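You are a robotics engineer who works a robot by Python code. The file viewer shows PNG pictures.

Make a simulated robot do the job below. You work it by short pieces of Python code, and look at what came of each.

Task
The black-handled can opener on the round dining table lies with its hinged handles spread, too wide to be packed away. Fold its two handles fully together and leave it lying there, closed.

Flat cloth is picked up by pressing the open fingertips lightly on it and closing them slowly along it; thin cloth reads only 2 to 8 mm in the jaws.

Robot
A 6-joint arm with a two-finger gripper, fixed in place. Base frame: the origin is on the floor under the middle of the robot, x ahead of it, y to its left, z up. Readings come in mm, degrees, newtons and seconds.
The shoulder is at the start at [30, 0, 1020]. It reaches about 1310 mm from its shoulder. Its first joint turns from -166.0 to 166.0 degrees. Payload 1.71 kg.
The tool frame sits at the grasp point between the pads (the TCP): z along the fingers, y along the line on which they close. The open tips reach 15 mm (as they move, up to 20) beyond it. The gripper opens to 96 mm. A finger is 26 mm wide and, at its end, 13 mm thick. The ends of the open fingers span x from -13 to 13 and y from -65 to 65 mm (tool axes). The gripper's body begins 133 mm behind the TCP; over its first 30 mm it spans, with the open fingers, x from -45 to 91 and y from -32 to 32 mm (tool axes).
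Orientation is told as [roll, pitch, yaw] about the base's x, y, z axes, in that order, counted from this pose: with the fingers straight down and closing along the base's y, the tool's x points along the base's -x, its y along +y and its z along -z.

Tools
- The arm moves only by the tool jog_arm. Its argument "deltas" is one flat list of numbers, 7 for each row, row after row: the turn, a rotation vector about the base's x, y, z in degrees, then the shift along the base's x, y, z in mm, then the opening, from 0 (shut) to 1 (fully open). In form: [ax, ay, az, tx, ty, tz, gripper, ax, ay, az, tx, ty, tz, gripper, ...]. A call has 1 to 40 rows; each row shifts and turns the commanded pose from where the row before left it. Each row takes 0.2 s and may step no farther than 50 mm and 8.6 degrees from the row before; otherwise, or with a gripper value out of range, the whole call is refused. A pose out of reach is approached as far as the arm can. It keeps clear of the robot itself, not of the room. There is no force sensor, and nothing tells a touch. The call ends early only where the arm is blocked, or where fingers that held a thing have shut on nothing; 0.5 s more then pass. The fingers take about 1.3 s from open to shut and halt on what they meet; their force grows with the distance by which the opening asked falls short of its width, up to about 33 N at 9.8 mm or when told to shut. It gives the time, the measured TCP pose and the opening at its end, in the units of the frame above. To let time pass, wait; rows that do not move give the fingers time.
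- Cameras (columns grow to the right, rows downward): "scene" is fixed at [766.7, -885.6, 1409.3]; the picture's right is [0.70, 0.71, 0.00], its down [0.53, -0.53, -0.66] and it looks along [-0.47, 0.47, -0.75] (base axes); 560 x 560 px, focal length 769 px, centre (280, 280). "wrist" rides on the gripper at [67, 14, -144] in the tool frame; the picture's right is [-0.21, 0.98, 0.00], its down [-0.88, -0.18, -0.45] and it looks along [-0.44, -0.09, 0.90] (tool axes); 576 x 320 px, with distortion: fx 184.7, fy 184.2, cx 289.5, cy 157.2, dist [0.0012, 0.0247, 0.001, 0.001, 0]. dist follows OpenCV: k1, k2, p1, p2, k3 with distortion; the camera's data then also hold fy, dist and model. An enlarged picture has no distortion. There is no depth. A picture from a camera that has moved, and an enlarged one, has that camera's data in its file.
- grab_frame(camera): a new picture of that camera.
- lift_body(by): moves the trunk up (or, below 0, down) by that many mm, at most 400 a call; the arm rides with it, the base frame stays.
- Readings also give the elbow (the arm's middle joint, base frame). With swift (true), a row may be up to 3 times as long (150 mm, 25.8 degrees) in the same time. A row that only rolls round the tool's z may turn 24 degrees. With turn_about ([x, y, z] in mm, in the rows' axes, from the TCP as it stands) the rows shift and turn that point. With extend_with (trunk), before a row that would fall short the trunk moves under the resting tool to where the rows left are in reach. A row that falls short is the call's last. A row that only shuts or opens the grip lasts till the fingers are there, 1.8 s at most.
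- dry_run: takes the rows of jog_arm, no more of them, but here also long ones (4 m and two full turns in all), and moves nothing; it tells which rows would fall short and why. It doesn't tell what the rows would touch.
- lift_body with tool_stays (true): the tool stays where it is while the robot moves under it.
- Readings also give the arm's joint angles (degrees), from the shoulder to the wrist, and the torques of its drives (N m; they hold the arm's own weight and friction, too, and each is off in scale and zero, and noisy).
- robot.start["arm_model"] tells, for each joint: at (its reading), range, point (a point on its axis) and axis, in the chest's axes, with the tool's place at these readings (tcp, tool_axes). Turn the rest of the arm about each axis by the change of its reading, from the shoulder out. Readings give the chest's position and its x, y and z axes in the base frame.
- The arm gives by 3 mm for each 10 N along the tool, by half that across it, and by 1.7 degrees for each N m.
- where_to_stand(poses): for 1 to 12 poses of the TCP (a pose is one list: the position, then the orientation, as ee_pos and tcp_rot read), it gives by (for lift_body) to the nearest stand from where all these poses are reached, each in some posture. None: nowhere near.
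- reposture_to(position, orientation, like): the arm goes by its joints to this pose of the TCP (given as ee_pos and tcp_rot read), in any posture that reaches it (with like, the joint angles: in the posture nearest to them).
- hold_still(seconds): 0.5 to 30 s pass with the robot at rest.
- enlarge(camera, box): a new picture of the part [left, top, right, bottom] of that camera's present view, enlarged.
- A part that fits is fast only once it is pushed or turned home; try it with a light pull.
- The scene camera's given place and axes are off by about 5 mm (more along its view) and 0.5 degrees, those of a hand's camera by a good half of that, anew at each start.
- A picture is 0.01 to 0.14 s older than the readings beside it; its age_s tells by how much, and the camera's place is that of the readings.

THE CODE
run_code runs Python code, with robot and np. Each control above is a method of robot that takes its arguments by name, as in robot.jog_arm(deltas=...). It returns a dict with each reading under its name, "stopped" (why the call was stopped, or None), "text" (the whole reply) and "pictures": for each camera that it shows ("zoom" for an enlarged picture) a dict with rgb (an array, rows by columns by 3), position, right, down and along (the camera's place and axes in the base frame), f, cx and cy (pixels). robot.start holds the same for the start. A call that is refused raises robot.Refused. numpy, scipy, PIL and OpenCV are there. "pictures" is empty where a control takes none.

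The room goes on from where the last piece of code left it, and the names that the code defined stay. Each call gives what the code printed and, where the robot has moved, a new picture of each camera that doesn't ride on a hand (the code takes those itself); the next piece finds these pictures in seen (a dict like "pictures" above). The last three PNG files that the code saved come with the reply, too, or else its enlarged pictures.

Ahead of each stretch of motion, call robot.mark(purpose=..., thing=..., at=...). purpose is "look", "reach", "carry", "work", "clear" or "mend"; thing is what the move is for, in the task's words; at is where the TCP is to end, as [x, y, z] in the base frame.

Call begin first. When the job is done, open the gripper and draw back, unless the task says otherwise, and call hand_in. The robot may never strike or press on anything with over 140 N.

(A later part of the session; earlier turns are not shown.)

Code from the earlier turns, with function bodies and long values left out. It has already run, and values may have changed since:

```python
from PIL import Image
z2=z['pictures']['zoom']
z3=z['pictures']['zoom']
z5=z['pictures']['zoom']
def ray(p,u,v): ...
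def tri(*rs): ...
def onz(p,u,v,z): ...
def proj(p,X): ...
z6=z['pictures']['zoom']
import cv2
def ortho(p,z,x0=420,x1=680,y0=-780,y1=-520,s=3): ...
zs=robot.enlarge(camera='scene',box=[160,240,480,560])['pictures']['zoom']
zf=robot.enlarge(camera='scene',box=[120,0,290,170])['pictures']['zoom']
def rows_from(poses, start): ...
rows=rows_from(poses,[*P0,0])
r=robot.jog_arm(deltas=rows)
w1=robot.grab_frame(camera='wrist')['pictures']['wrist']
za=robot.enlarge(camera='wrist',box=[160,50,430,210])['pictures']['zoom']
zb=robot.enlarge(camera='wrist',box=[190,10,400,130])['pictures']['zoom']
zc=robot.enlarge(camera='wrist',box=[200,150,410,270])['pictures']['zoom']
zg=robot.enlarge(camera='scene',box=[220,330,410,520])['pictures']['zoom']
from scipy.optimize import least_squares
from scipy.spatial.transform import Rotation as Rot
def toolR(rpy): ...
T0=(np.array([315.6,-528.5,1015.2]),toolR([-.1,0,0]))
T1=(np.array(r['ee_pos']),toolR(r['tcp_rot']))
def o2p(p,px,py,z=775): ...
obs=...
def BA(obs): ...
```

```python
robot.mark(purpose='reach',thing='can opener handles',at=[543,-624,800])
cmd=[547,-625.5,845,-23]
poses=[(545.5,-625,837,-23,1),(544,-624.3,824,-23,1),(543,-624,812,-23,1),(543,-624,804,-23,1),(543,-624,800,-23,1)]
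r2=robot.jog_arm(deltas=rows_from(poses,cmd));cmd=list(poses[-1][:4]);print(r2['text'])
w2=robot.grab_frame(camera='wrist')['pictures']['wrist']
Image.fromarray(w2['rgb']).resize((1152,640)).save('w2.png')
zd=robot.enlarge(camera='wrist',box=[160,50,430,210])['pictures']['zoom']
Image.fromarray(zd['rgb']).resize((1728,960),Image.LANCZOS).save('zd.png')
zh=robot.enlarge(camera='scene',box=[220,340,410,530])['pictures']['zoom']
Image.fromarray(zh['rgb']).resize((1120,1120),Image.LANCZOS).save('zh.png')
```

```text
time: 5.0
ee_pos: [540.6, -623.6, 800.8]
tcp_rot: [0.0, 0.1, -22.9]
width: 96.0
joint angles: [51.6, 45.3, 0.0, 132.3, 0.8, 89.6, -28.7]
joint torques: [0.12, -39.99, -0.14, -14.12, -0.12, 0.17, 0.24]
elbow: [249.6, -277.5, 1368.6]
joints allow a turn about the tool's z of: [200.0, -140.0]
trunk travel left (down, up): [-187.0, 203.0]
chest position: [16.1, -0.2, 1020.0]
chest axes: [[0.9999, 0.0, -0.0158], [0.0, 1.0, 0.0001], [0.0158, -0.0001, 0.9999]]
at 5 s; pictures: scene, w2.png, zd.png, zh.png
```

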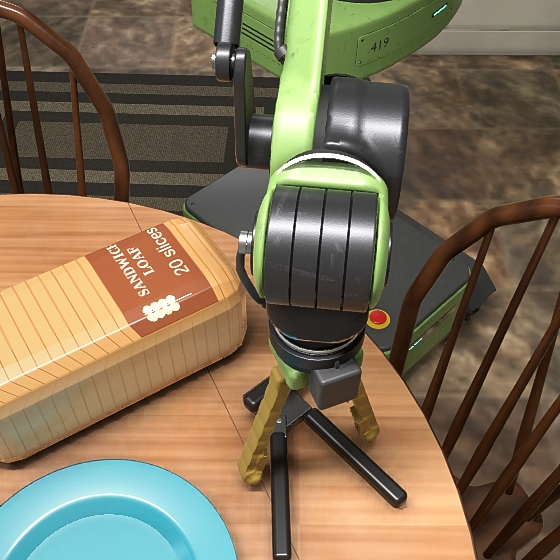

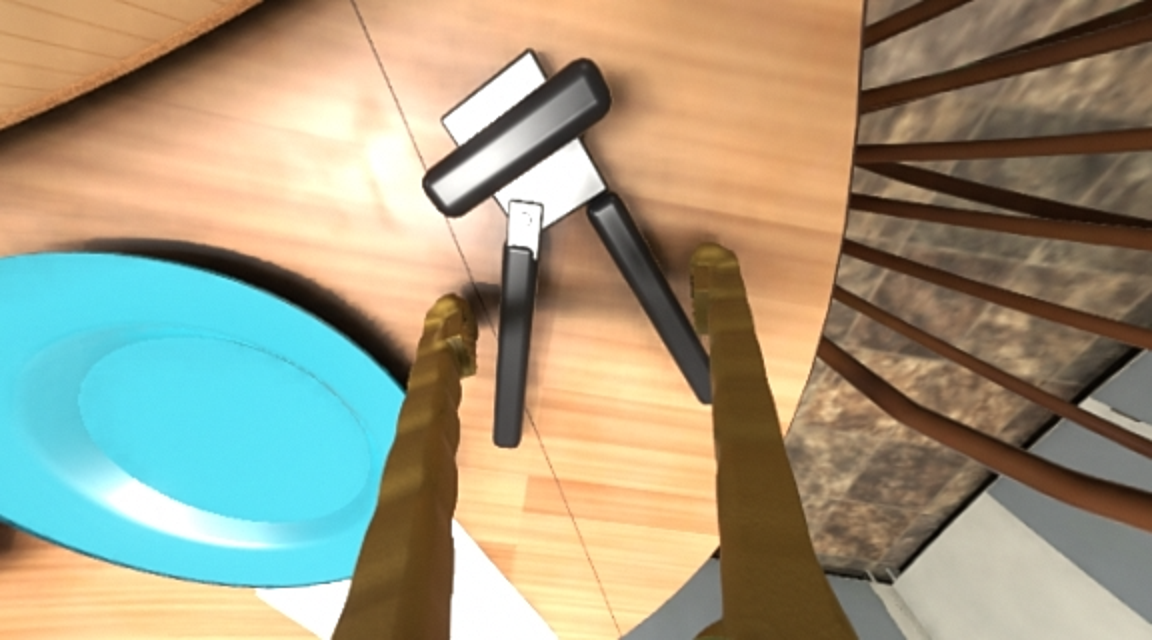

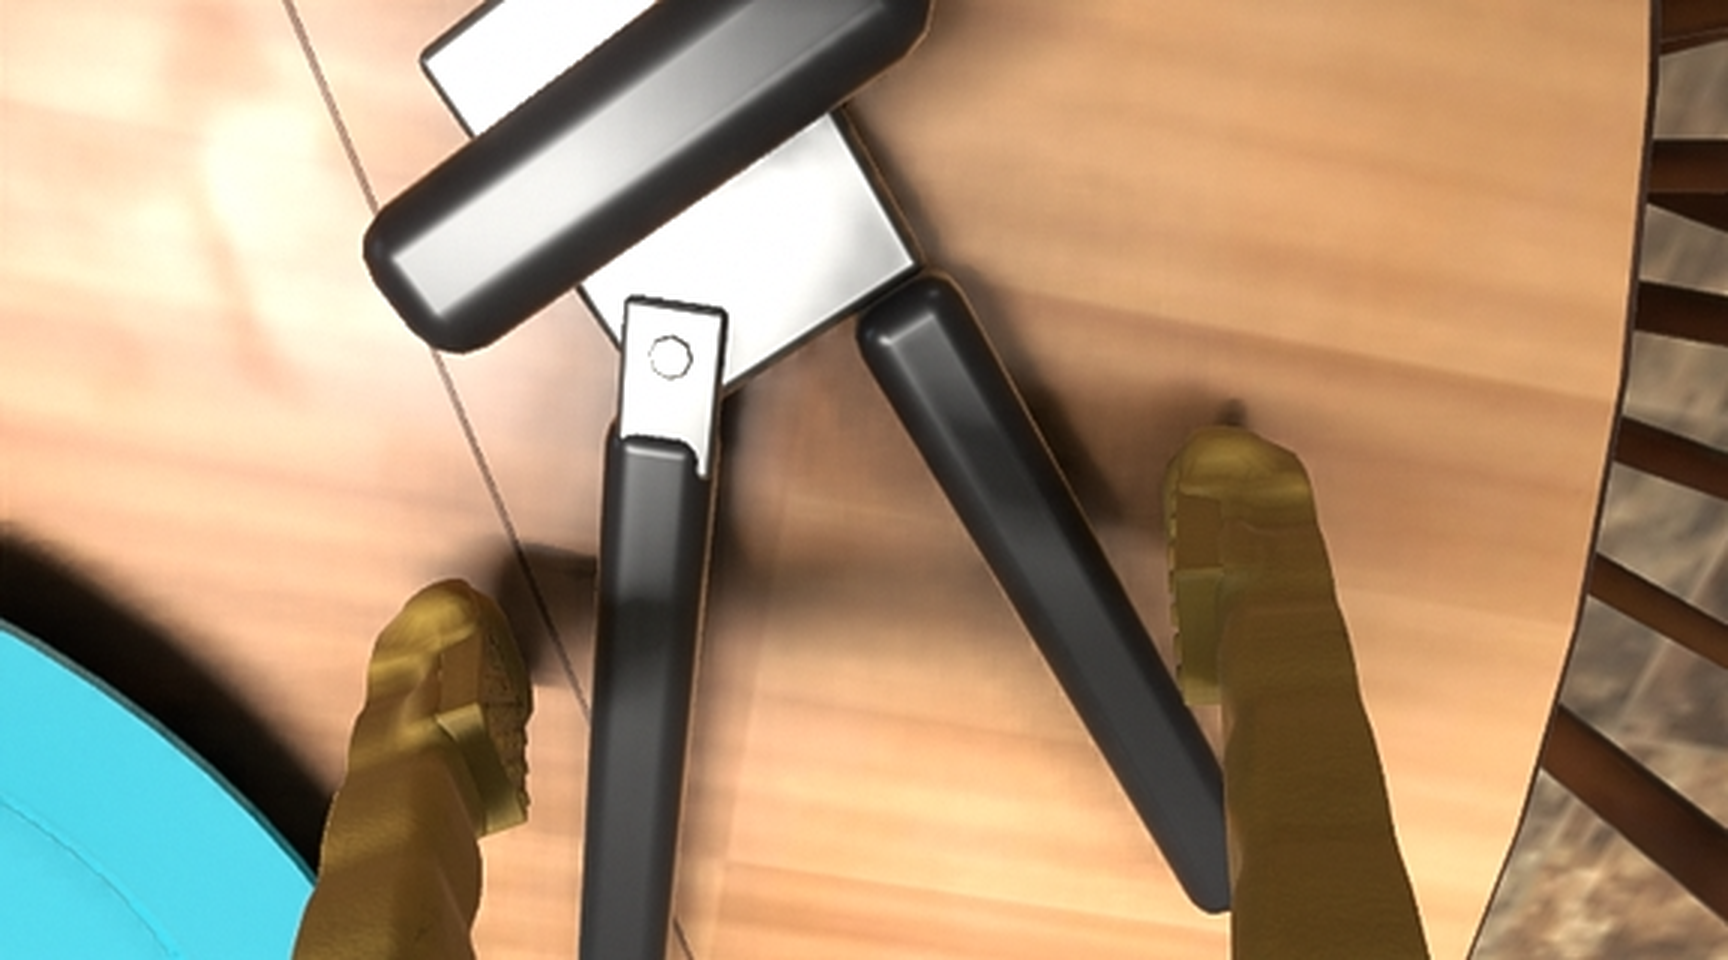

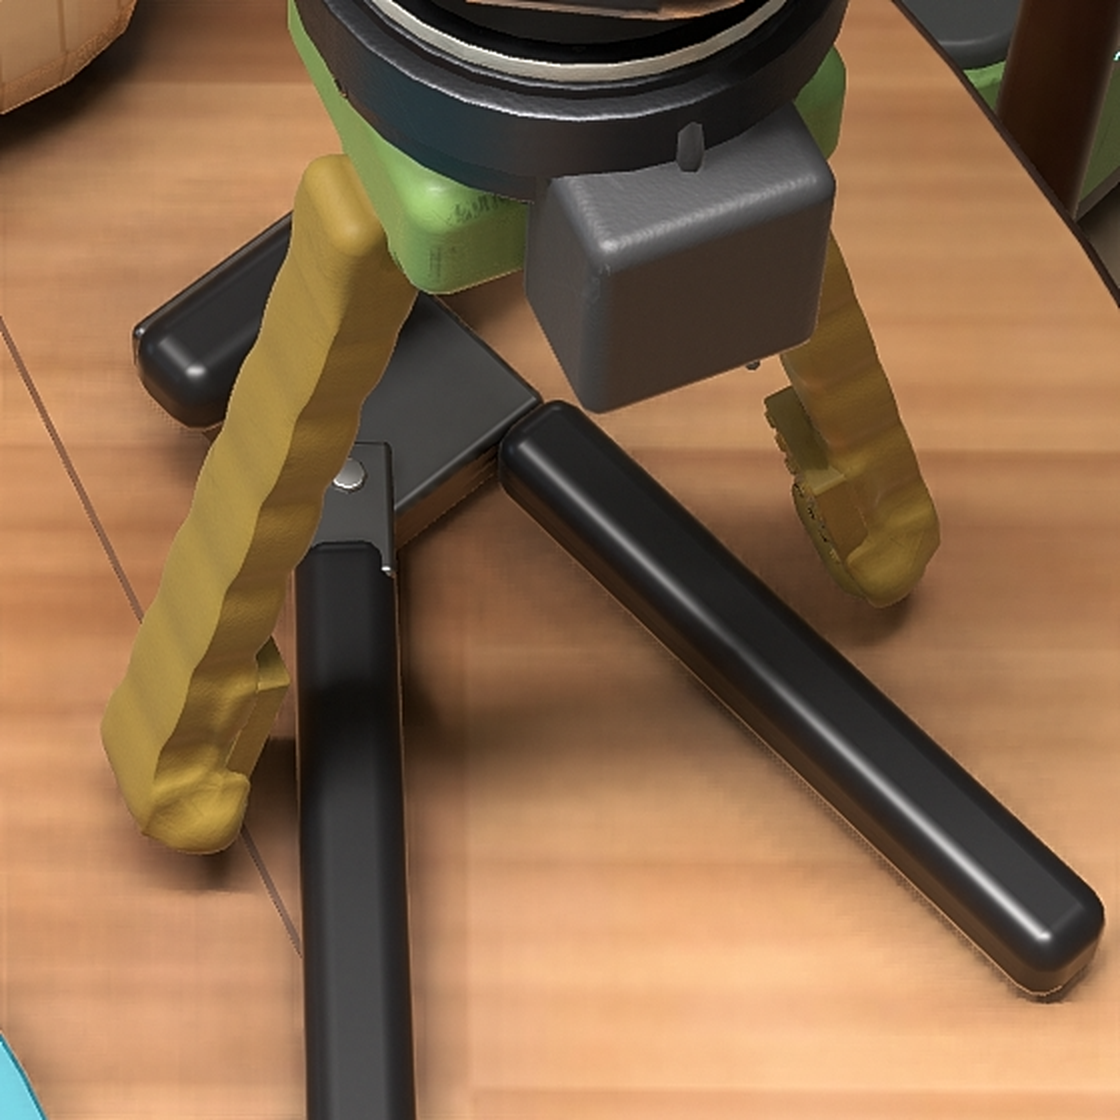

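```python
T2=(np.array(r2['ee_pos']),toolR(r2['tcp_rot']))
def orthoD(p,z,x0=380,x1=800,y0=-850,y1=-450,s=2):
    xs=np.arange(x0,x1,1/s);ys=np.arange(y1,y0,-1/s)
    X,Y=np.meshgrid(xs,ys)
    D=np.stack([X,Y,np.full_like(X,z)],-1)-p['position']
    a=D@p['along'];x=(D@p['right'])/a;y=(D@p['down'])/a
    k1,k2,p1,p2,k3=p['dist'];r2_=x*x+y*y;k=1+k1*r2_+k2*r2_**2
    xd=x*k+2*p1*x*y+p2*(r2_+2*x*x);yd=y*k+p1*(r2_+2*y*y)+2*p2*x*y
    return cv2.remap(p['rgb'],(p['cx']+p['f']*xd-.5).astype('f4'),(p['cy']+p['fy']*yd-.5).astype('f4'),cv2.INTER_CUBIC)
Image.fromarray(np.hstack([orthoD(w1,777),orthoD(w2,777)])).save('od.png')
for zt in (770,775,780,785):
    out=[]
    for p,sa,sb,e,t in ((za,(404,0),(769,958),(1470,330),(742,719)),(zd,(288,0),(691,958),(1625,370),(726,862))):
        A,Bq,E,Tt=[onz(p,q[0]/3,q[1]/3,zt) for q in (sa,sb,e,t)]
        d=(Bq-A)/np.linalg.norm(Bq-A)
        out.append((np.cross(d,E-A)[2].round(1),E.round(1),Tt.round(1)))
    print(zt,out)
for zt in (780,785,790,795):
    print(zt,np.linalg.norm(onz(za,509/3,41/3,zt)-onz(za,898/3,205/3,zt)).round(2),np.linalg.norm(onz(zd,419/3,61/3,zt)-onz(zd,919/3,266/3,zt)).round(2))
obs2=obs+[('pin',zd,670/3,357/3,T2,None),('cor',zd,919/3,266/3,T2,None),('t1',zd,726/3,862/3,T2,None),('c2',za,509/3,41/3,T1,None),('c2',zd,419/3,61/3,T2,None),('f1',zh,763/2,398/2,None,T2),('f2',zh,806/2,491/2,None,T2)]
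s=BA(obs2)
```

```text
770 [(np.float64(176.8), array([ 593.7, -508.7,  770. ]), array([ 582.8, -677.7,  770. ])), (np.float64(179.0), array([ 588.3, -505.2,  770. ]), array([ 583.8, -678.8,  770. ]))]
775 [(np.float64(172.8), array([ 591.3, -510.5,  775. ]), array([ 580.6, -675.6,  775. ])), (np.float64(173.8), array([ 585.4, -507.5,  775. ]), array([ 581. , -676.1,  775. ]))]
780 [(np.float64(168.8), array([ 589. , -512.3,  780. ]), array([ 578.5, -673.6,  780. ])), (np.float64(168.7), array([ 582.4, -509.8,  780. ]), array([ 578.2, -673.4,  780. ]))]
785 [(np.float64(164.8), array([ 586.6, -514.1,  785. ]), array([ 576.4, -671.5,  785. ])), (np.float64(163.6), array([ 579.5, -512.1,  785. ]), array([ 575.4, -670.7,  785. ]))]
780 70.25 71.49
785 68.58 69.31
790 66.9 67.14
795 65.23 64.97
cost 5.326261410171571 table 780.4110910412755 +- 2.2826420579369673 [-1.2  2.   1. ] [0.06 0.04 0.3 ] [-0.  -1.   0.2] [ 0.15 -0.06  0.15]
c2 [ 452.7 -626.7  788.5]
cor [ 508.4 -589.   791.6]
f1 [  9.8  39.5 -27.8]
f2 [ -7.4  38.7 -28.7]
pin [ 498.6 -622.4  796.1]
t1 [ 577.5 -674.7  780.4]
t2 [ 450.7 -548.7  780.4]
t3 [ 652.3 -749.7  780.4]
at 5 s; pictures: od.png
```

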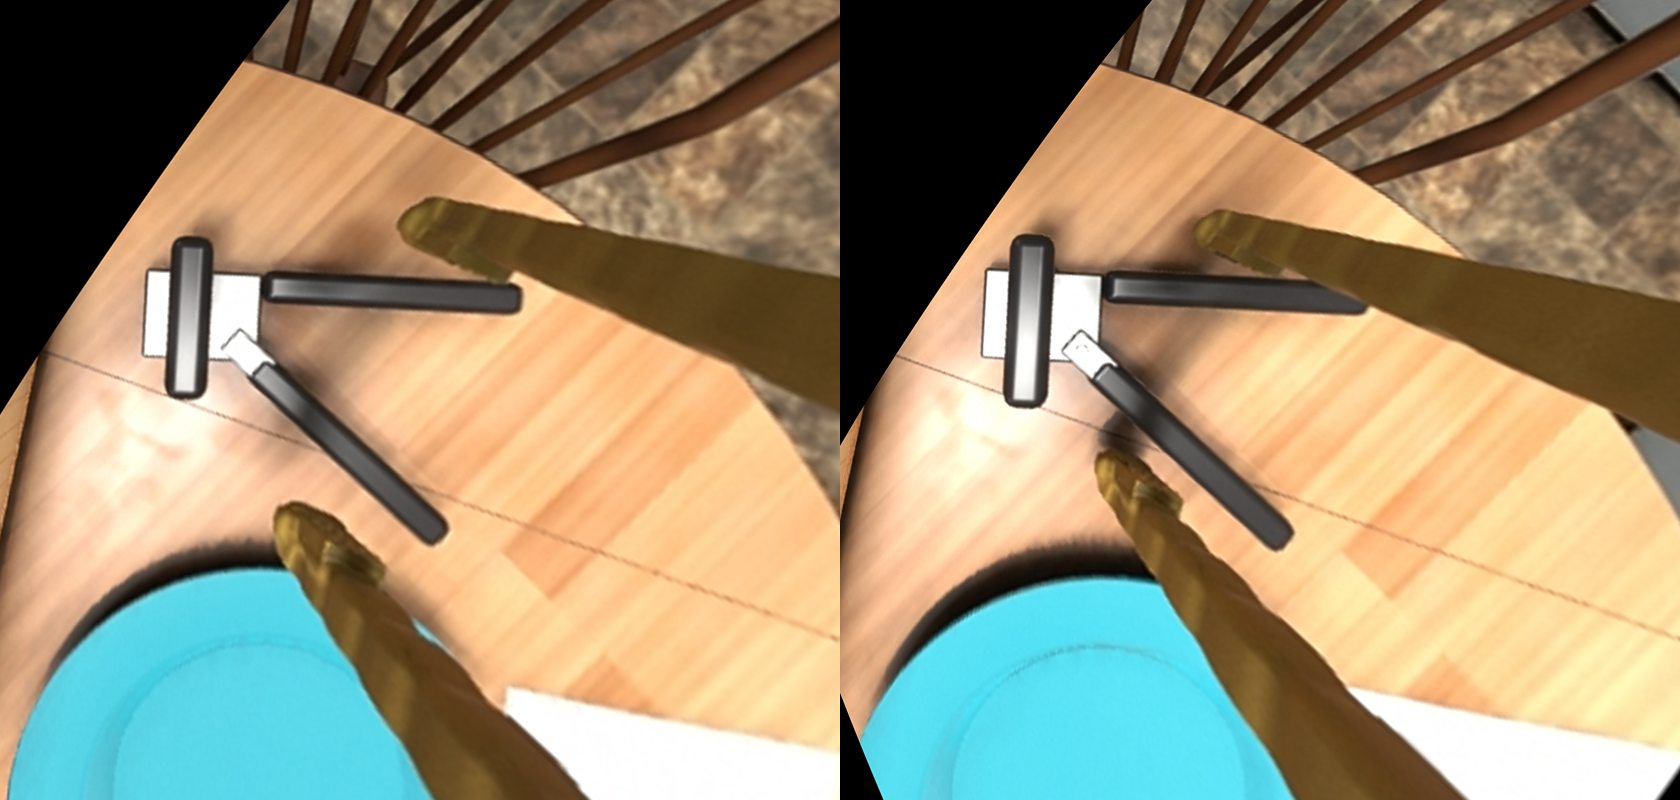

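```python
def uv(y): a=np.radians(y);return np.array([np.cos(a),np.sin(a)]),np.array([-np.sin(a),np.cos(a)])
u0,v0=uv(-23);C=np.array(cmd[:2])+11*u0+42*v0
poses=[(*cmd,88/96),(*cmd,80/96)]
for i in range(1,9):
    f=i/8;y=-23+20.3*f;u_,v_=uv(y);q=C-11*u_-(42-21*f)*v_
    poses.append((q[0],q[1],800,y,(80-40*f)/96))
last=poses[-1][:4]
poses+=[(*last,33/96),(*last,25/96)]
print(np.round(poses,2))
robot.mark(purpose='work',thing='can opener handles',at=[float(v) for v in last[:3]])
r3=robot.jog_arm(deltas=rows_from(poses,cmd));cmd=list(last);print(r3['text'])
w3=robot.grab_frame(camera='wrist')['pictures']['wrist']
Image.fromarray(w3['rgb']).resize((1152,640)).save('w3.png')
ze=robot.enlarge(camera='wrist',box=[160,60,430,230])['pictures']['zoom']
Image.fromarray(ze['rgb']).resize((1728,960),Image.LANCZOS).save('ze.png')
zi=robot.enlarge(camera='scene',box=[215,335,440,560])['pictures']['zoom']
Image.fromarray(zi['rgb']).resize((1120,1120),Image.LANCZOS).save('zi.png')
```

```text
[[ 5.4300e+02 -6.2400e+02  8.0000e+02 -2.3000e+01  9.2000e-01]
 [ 5.4300e+02 -6.2400e+02  8.0000e+02 -2.3000e+01  8.3000e-01]
 [ 5.4547e+02 -6.2268e+02  8.0000e+02 -2.0460e+01  7.8000e-01]
 [ 5.4776e+02 -6.2122e+02  8.0000e+02 -1.7920e+01  7.3000e-01]
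 [ 5.4988e+02 -6.1962e+02  8.0000e+02 -1.5390e+01  6.8000e-01]
 [ 5.5181e+02 -6.1790e+02  8.0000e+02 -1.2850e+01  6.2000e-01]
 [ 5.5354e+02 -6.1608e+02  8.0000e+02 -1.0310e+01  5.7000e-01]
 [ 5.5509e+02 -6.1416e+02  8.0000e+02 -7.7700e+00  5.2000e-01]
 [ 5.5643e+02 -6.1216e+02  8.0000e+02 -5.2400e+00  4.7000e-01]
 [ 5.5756e+02 -6.1010e+02  8.0000e+02 -2.7000e+00  4.2000e-01]
 [ 5.5756e+02 -6.1010e+02  8.0000e+02 -2.7000e+00  3.4000e-01]
 [ 5.5756e+02 -6.1010e+02  8.0000e+02 -2.7000e+00  2.6000e-01]]
time: 8.4
ee_pos: [556.4, -610.4, 799.7]
tcp_rot: [-0.1, 0.1, -2.8]
width: 46.4
joint angles: [50.1, 45.2, 0.0, 132.4, 0.6, 89.5, -47.3]
joint torques: [0.69, -39.98, -0.2, -13.96, -0.26, -0.09, 0.22]
elbow: [256.1, -272.8, 1373.2]
joints allow a turn about the tool's z of: [210.0, -120.0]
trunk travel left (down, up): [-187.0, 203.0]
chest position: [16.0, -0.2, 1020.0]
chest axes: [[0.9999, 0.0, -0.0157], [0.0, 1.0, 0.0001], [0.0157, -0.0001, 0.9999]]
at 8 s; pictures: scene, w3.png, ze.png, zi.png
```

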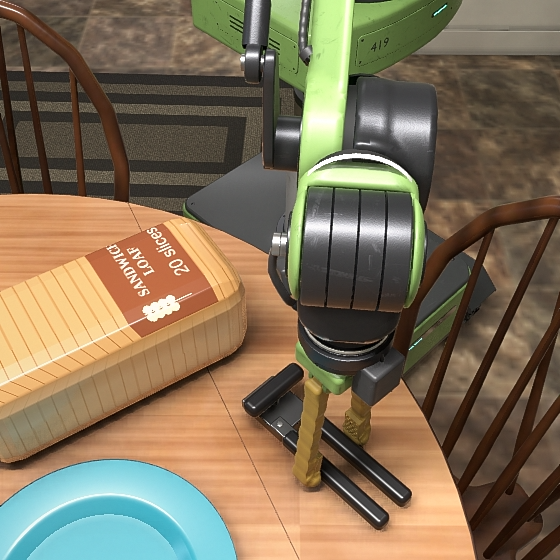

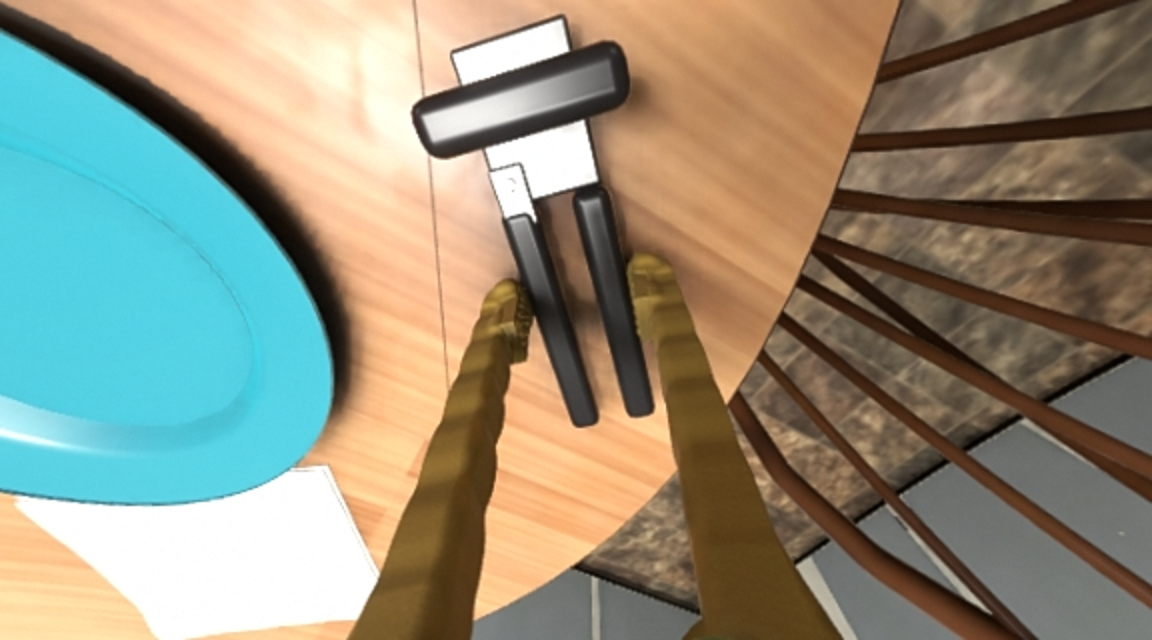

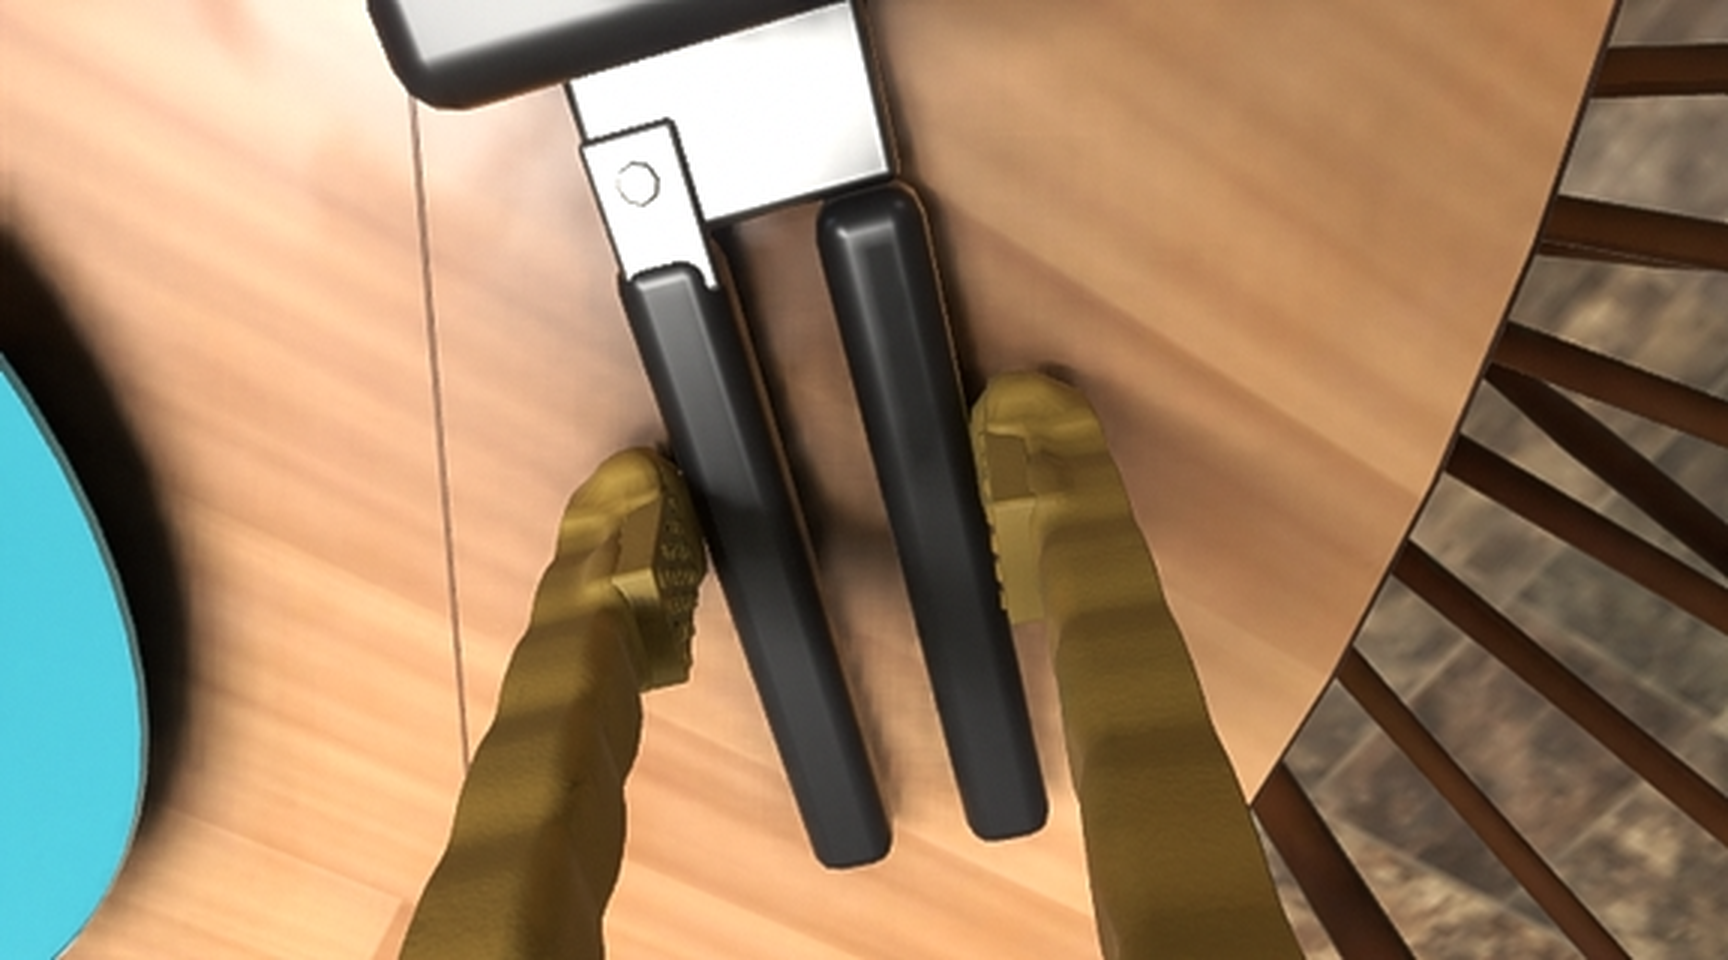

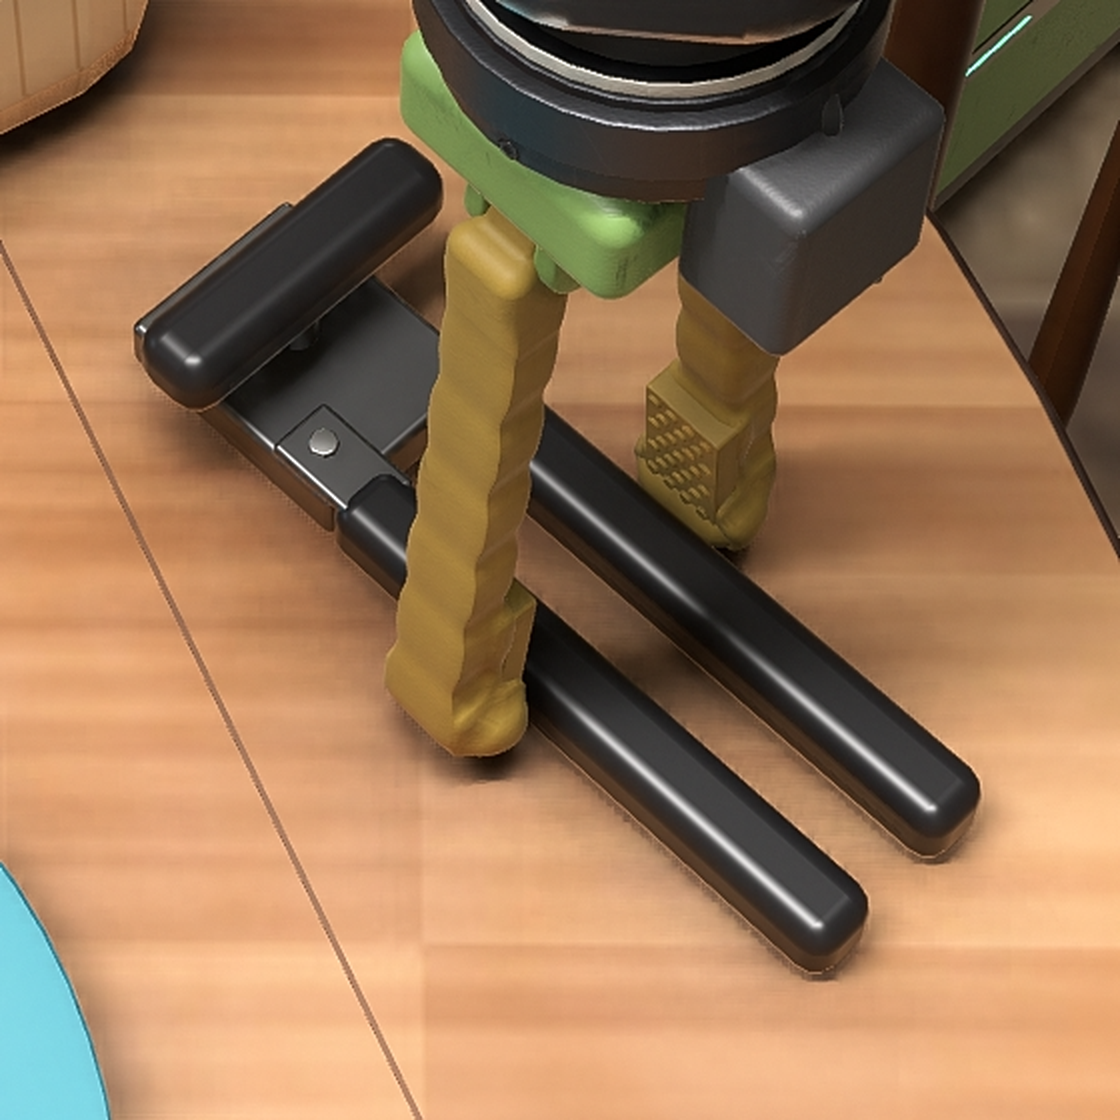

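```python
oa=ortho(ze,787,440,650,-660,-560,6);ob=ortho(zi,785,440,650,-660,-560,6)
Image.fromarray(np.vstack([oa,ob])).save('oc.png')
def edges(o,xs,x0=440,y1=-560,s=6,th=95):
    for x in xs:
        c=o[:,int((x-x0)*s)-3:int((x-x0)*s)+3].astype(float).mean(1)
        m=(c[:,0]-c[:,2])<14
        e=np.flatnonzero(np.diff(m.astype(int)))
        print(x,(y1-e/s).round(1))
edges(oa,[520,530,540,605,615,625])
```

```text
520 [-587.7 -602.3 -615.2 -615.8 -618.2 -633. ]
530 [-587.8 -602.2 -618.3 -632.8]
540 [-587.7 -602.2 -618.7 -633. ]
605 [-588.  -602.2 -619.2 -633. ]
615 [-588.2 -602.2 -619.3 -632.8]
625 [-588.2 -601.5 -619.7 -632.7]
at 8 s; pictures: oc.png
```

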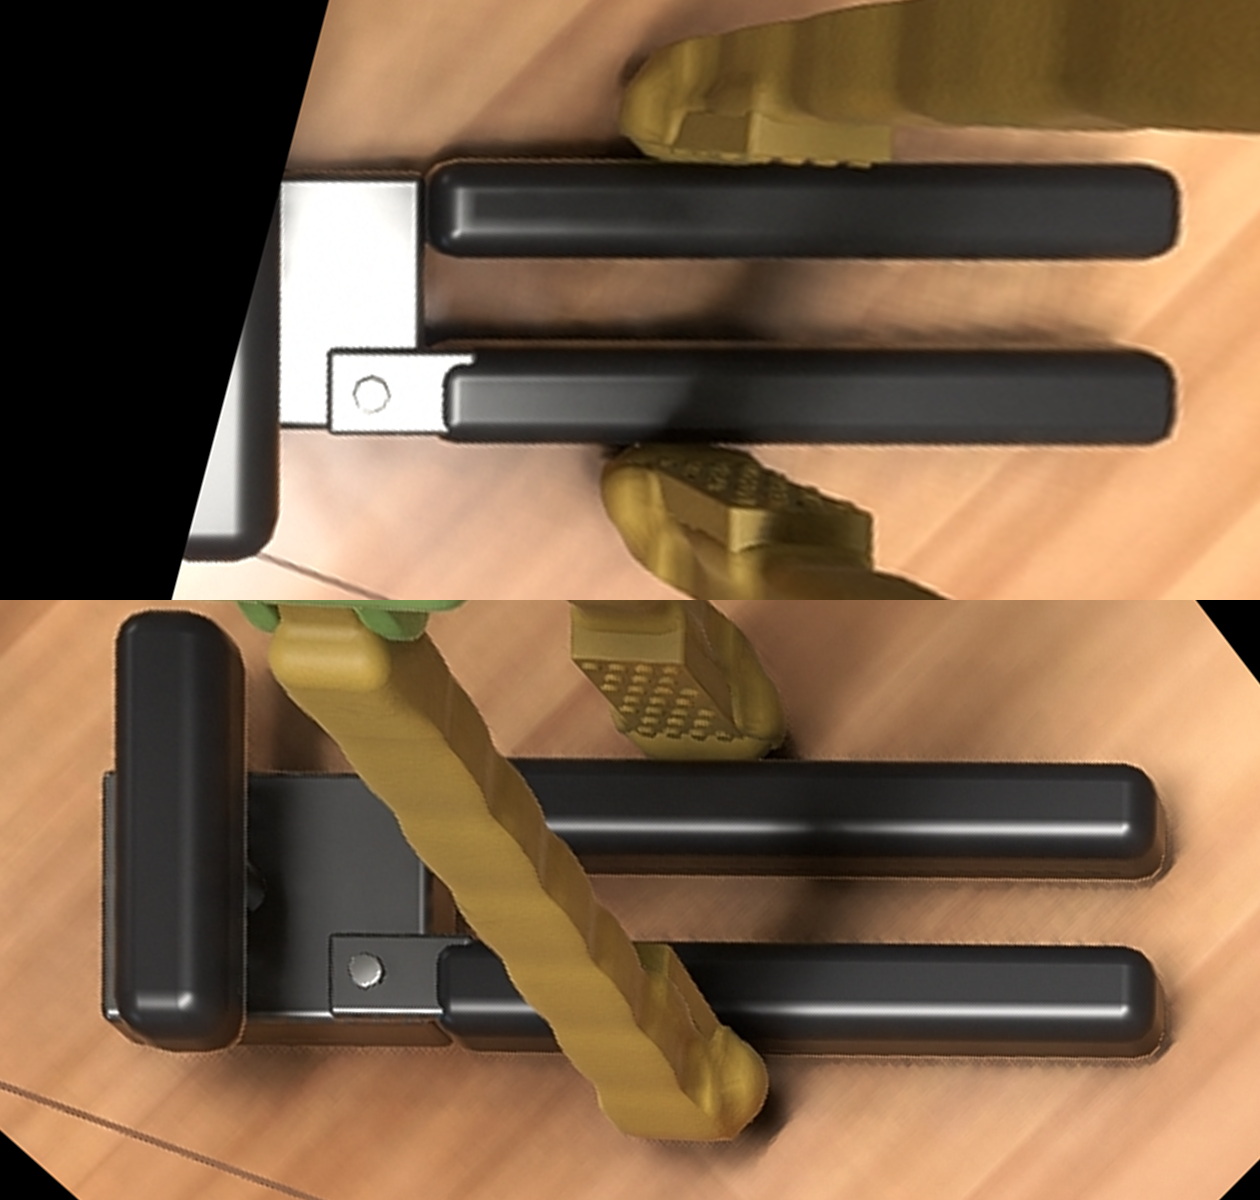

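```python
x,y,z,yw=cmd
poses=[(x,y,z,yw,50/96),(x,y,z,yw,62/96),(x,y,z+6,yw,74/96),(x,y,z+22,yw,86/96),(x,y,z+50,yw,1),(x,y,z+85,yw,1),(x,y,z+112,yw,1),(x,y,z+125,yw,1)]
robot.mark(purpose='clear',thing='can opener',at=[float(x),float(y),float(z+125)])
r4=robot.jog_arm(deltas=rows_from(poses,cmd));cmd=list(poses[-1][:4]);print(r4['text'])
zj=robot.enlarge(camera='wrist',box=[200,30,380,190])['pictures']['zoom']
zk=robot.enlarge(camera='scene',box=[215,335,440,560])['pictures']['zoom']
oa=ortho(zj,787,440,650,-660,-560,6);ob=ortho(zk,785,440,650,-660,-560,6)
Image.fromarray(np.vstack([oa,ob])).save('oe.png')
edges(oa,[520,530,540,580,605,615,625])
w4=robot.grab_frame(camera='wrist')['pictures']['wrist']
Image.fromarray(w4['rgb']).resize((1152,640)).save('w4.png')
```

```text
time: 11.1
ee_pos: [556.0, -610.6, 926.4]
tcp_rot: [-0.1, 0.5, -2.8]
width: 96.0
joint angles: [50.1, 36.5, 0.0, 120.6, 0.3, 89.6, -47.4]
joint torques: [0.42, -37.68, -0.23, -15.45, -0.06, 0.05, 0.19]
elbow: [220.3, -227.2, 1420.5]
joints allow a turn about the tool's z of: [210.0, -120.0]
trunk travel left (down, up): [-187.0, 203.0]
chest position: [16.1, -0.3, 1020.0]
chest axes: [[0.9999, 0.0, -0.0158], [0.0, 1.0, 0.0002], [0.0158, -0.0002, 0.9999]]
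520 [-586.5 -600.3 -616.5 -630.5]
530 [-586.5 -600.3 -616.7 -630.5]
540 [-586.5 -600.3 -616.8 -630.7]
580 [-587.  -600.3 -617.3 -630.3]
605 [-587.  -600.3 -617.5 -630.3]
615 [-587.2 -600.3 -617.7 -630.5]
625 [-587.5 -600.2 -617.8 -630.3]
at 11 s; pictures: scene, oe.png, w4.png
```

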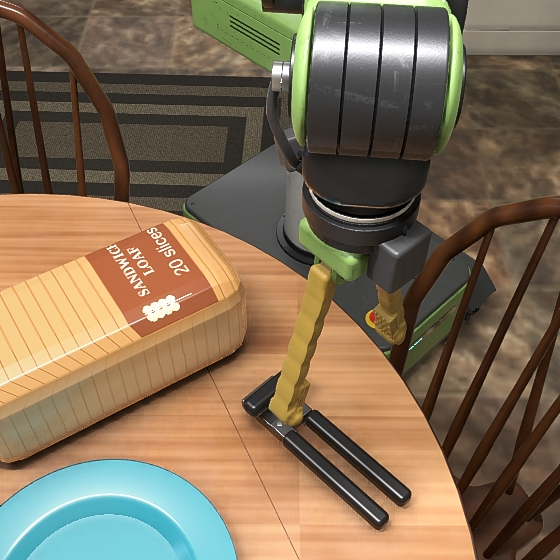

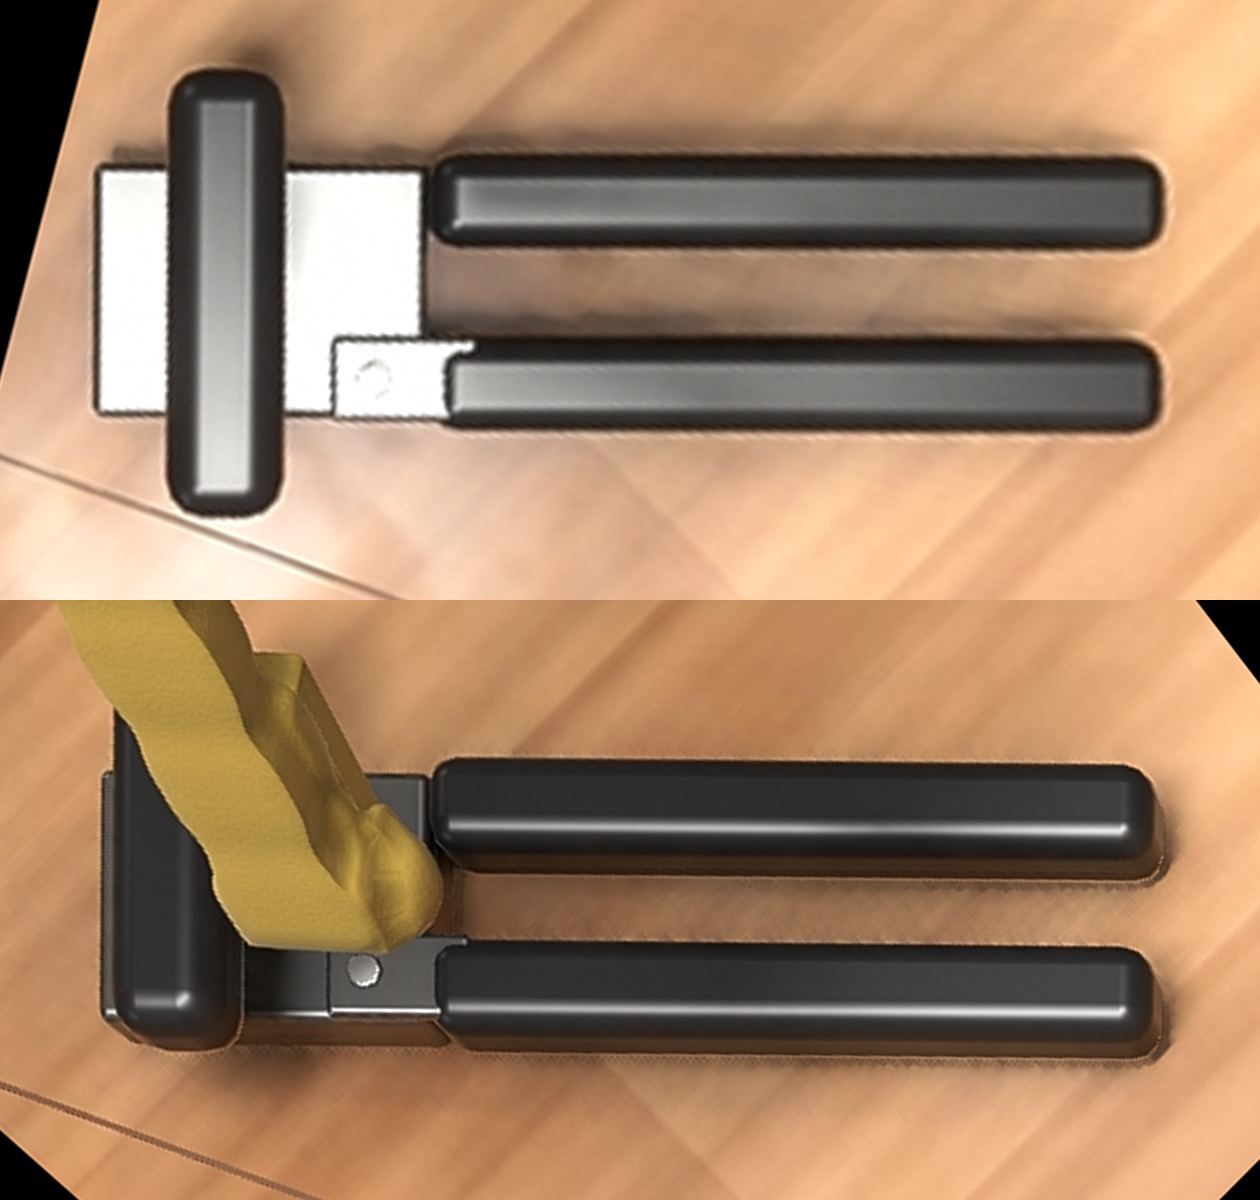

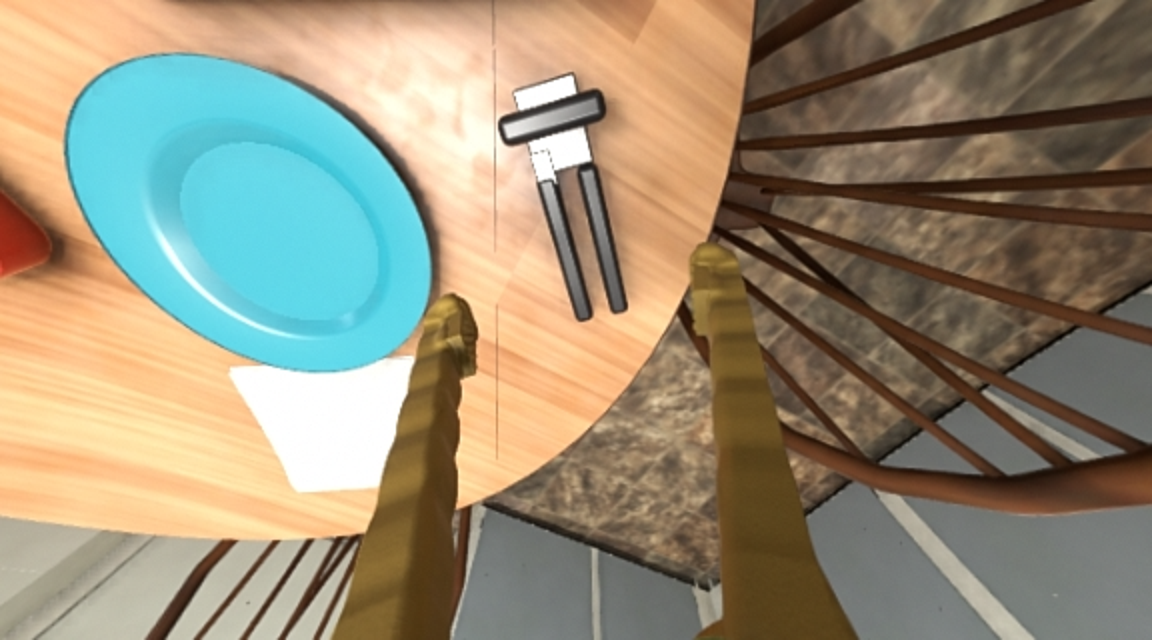

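Request:
hand_in()

```text
Handed in.
```

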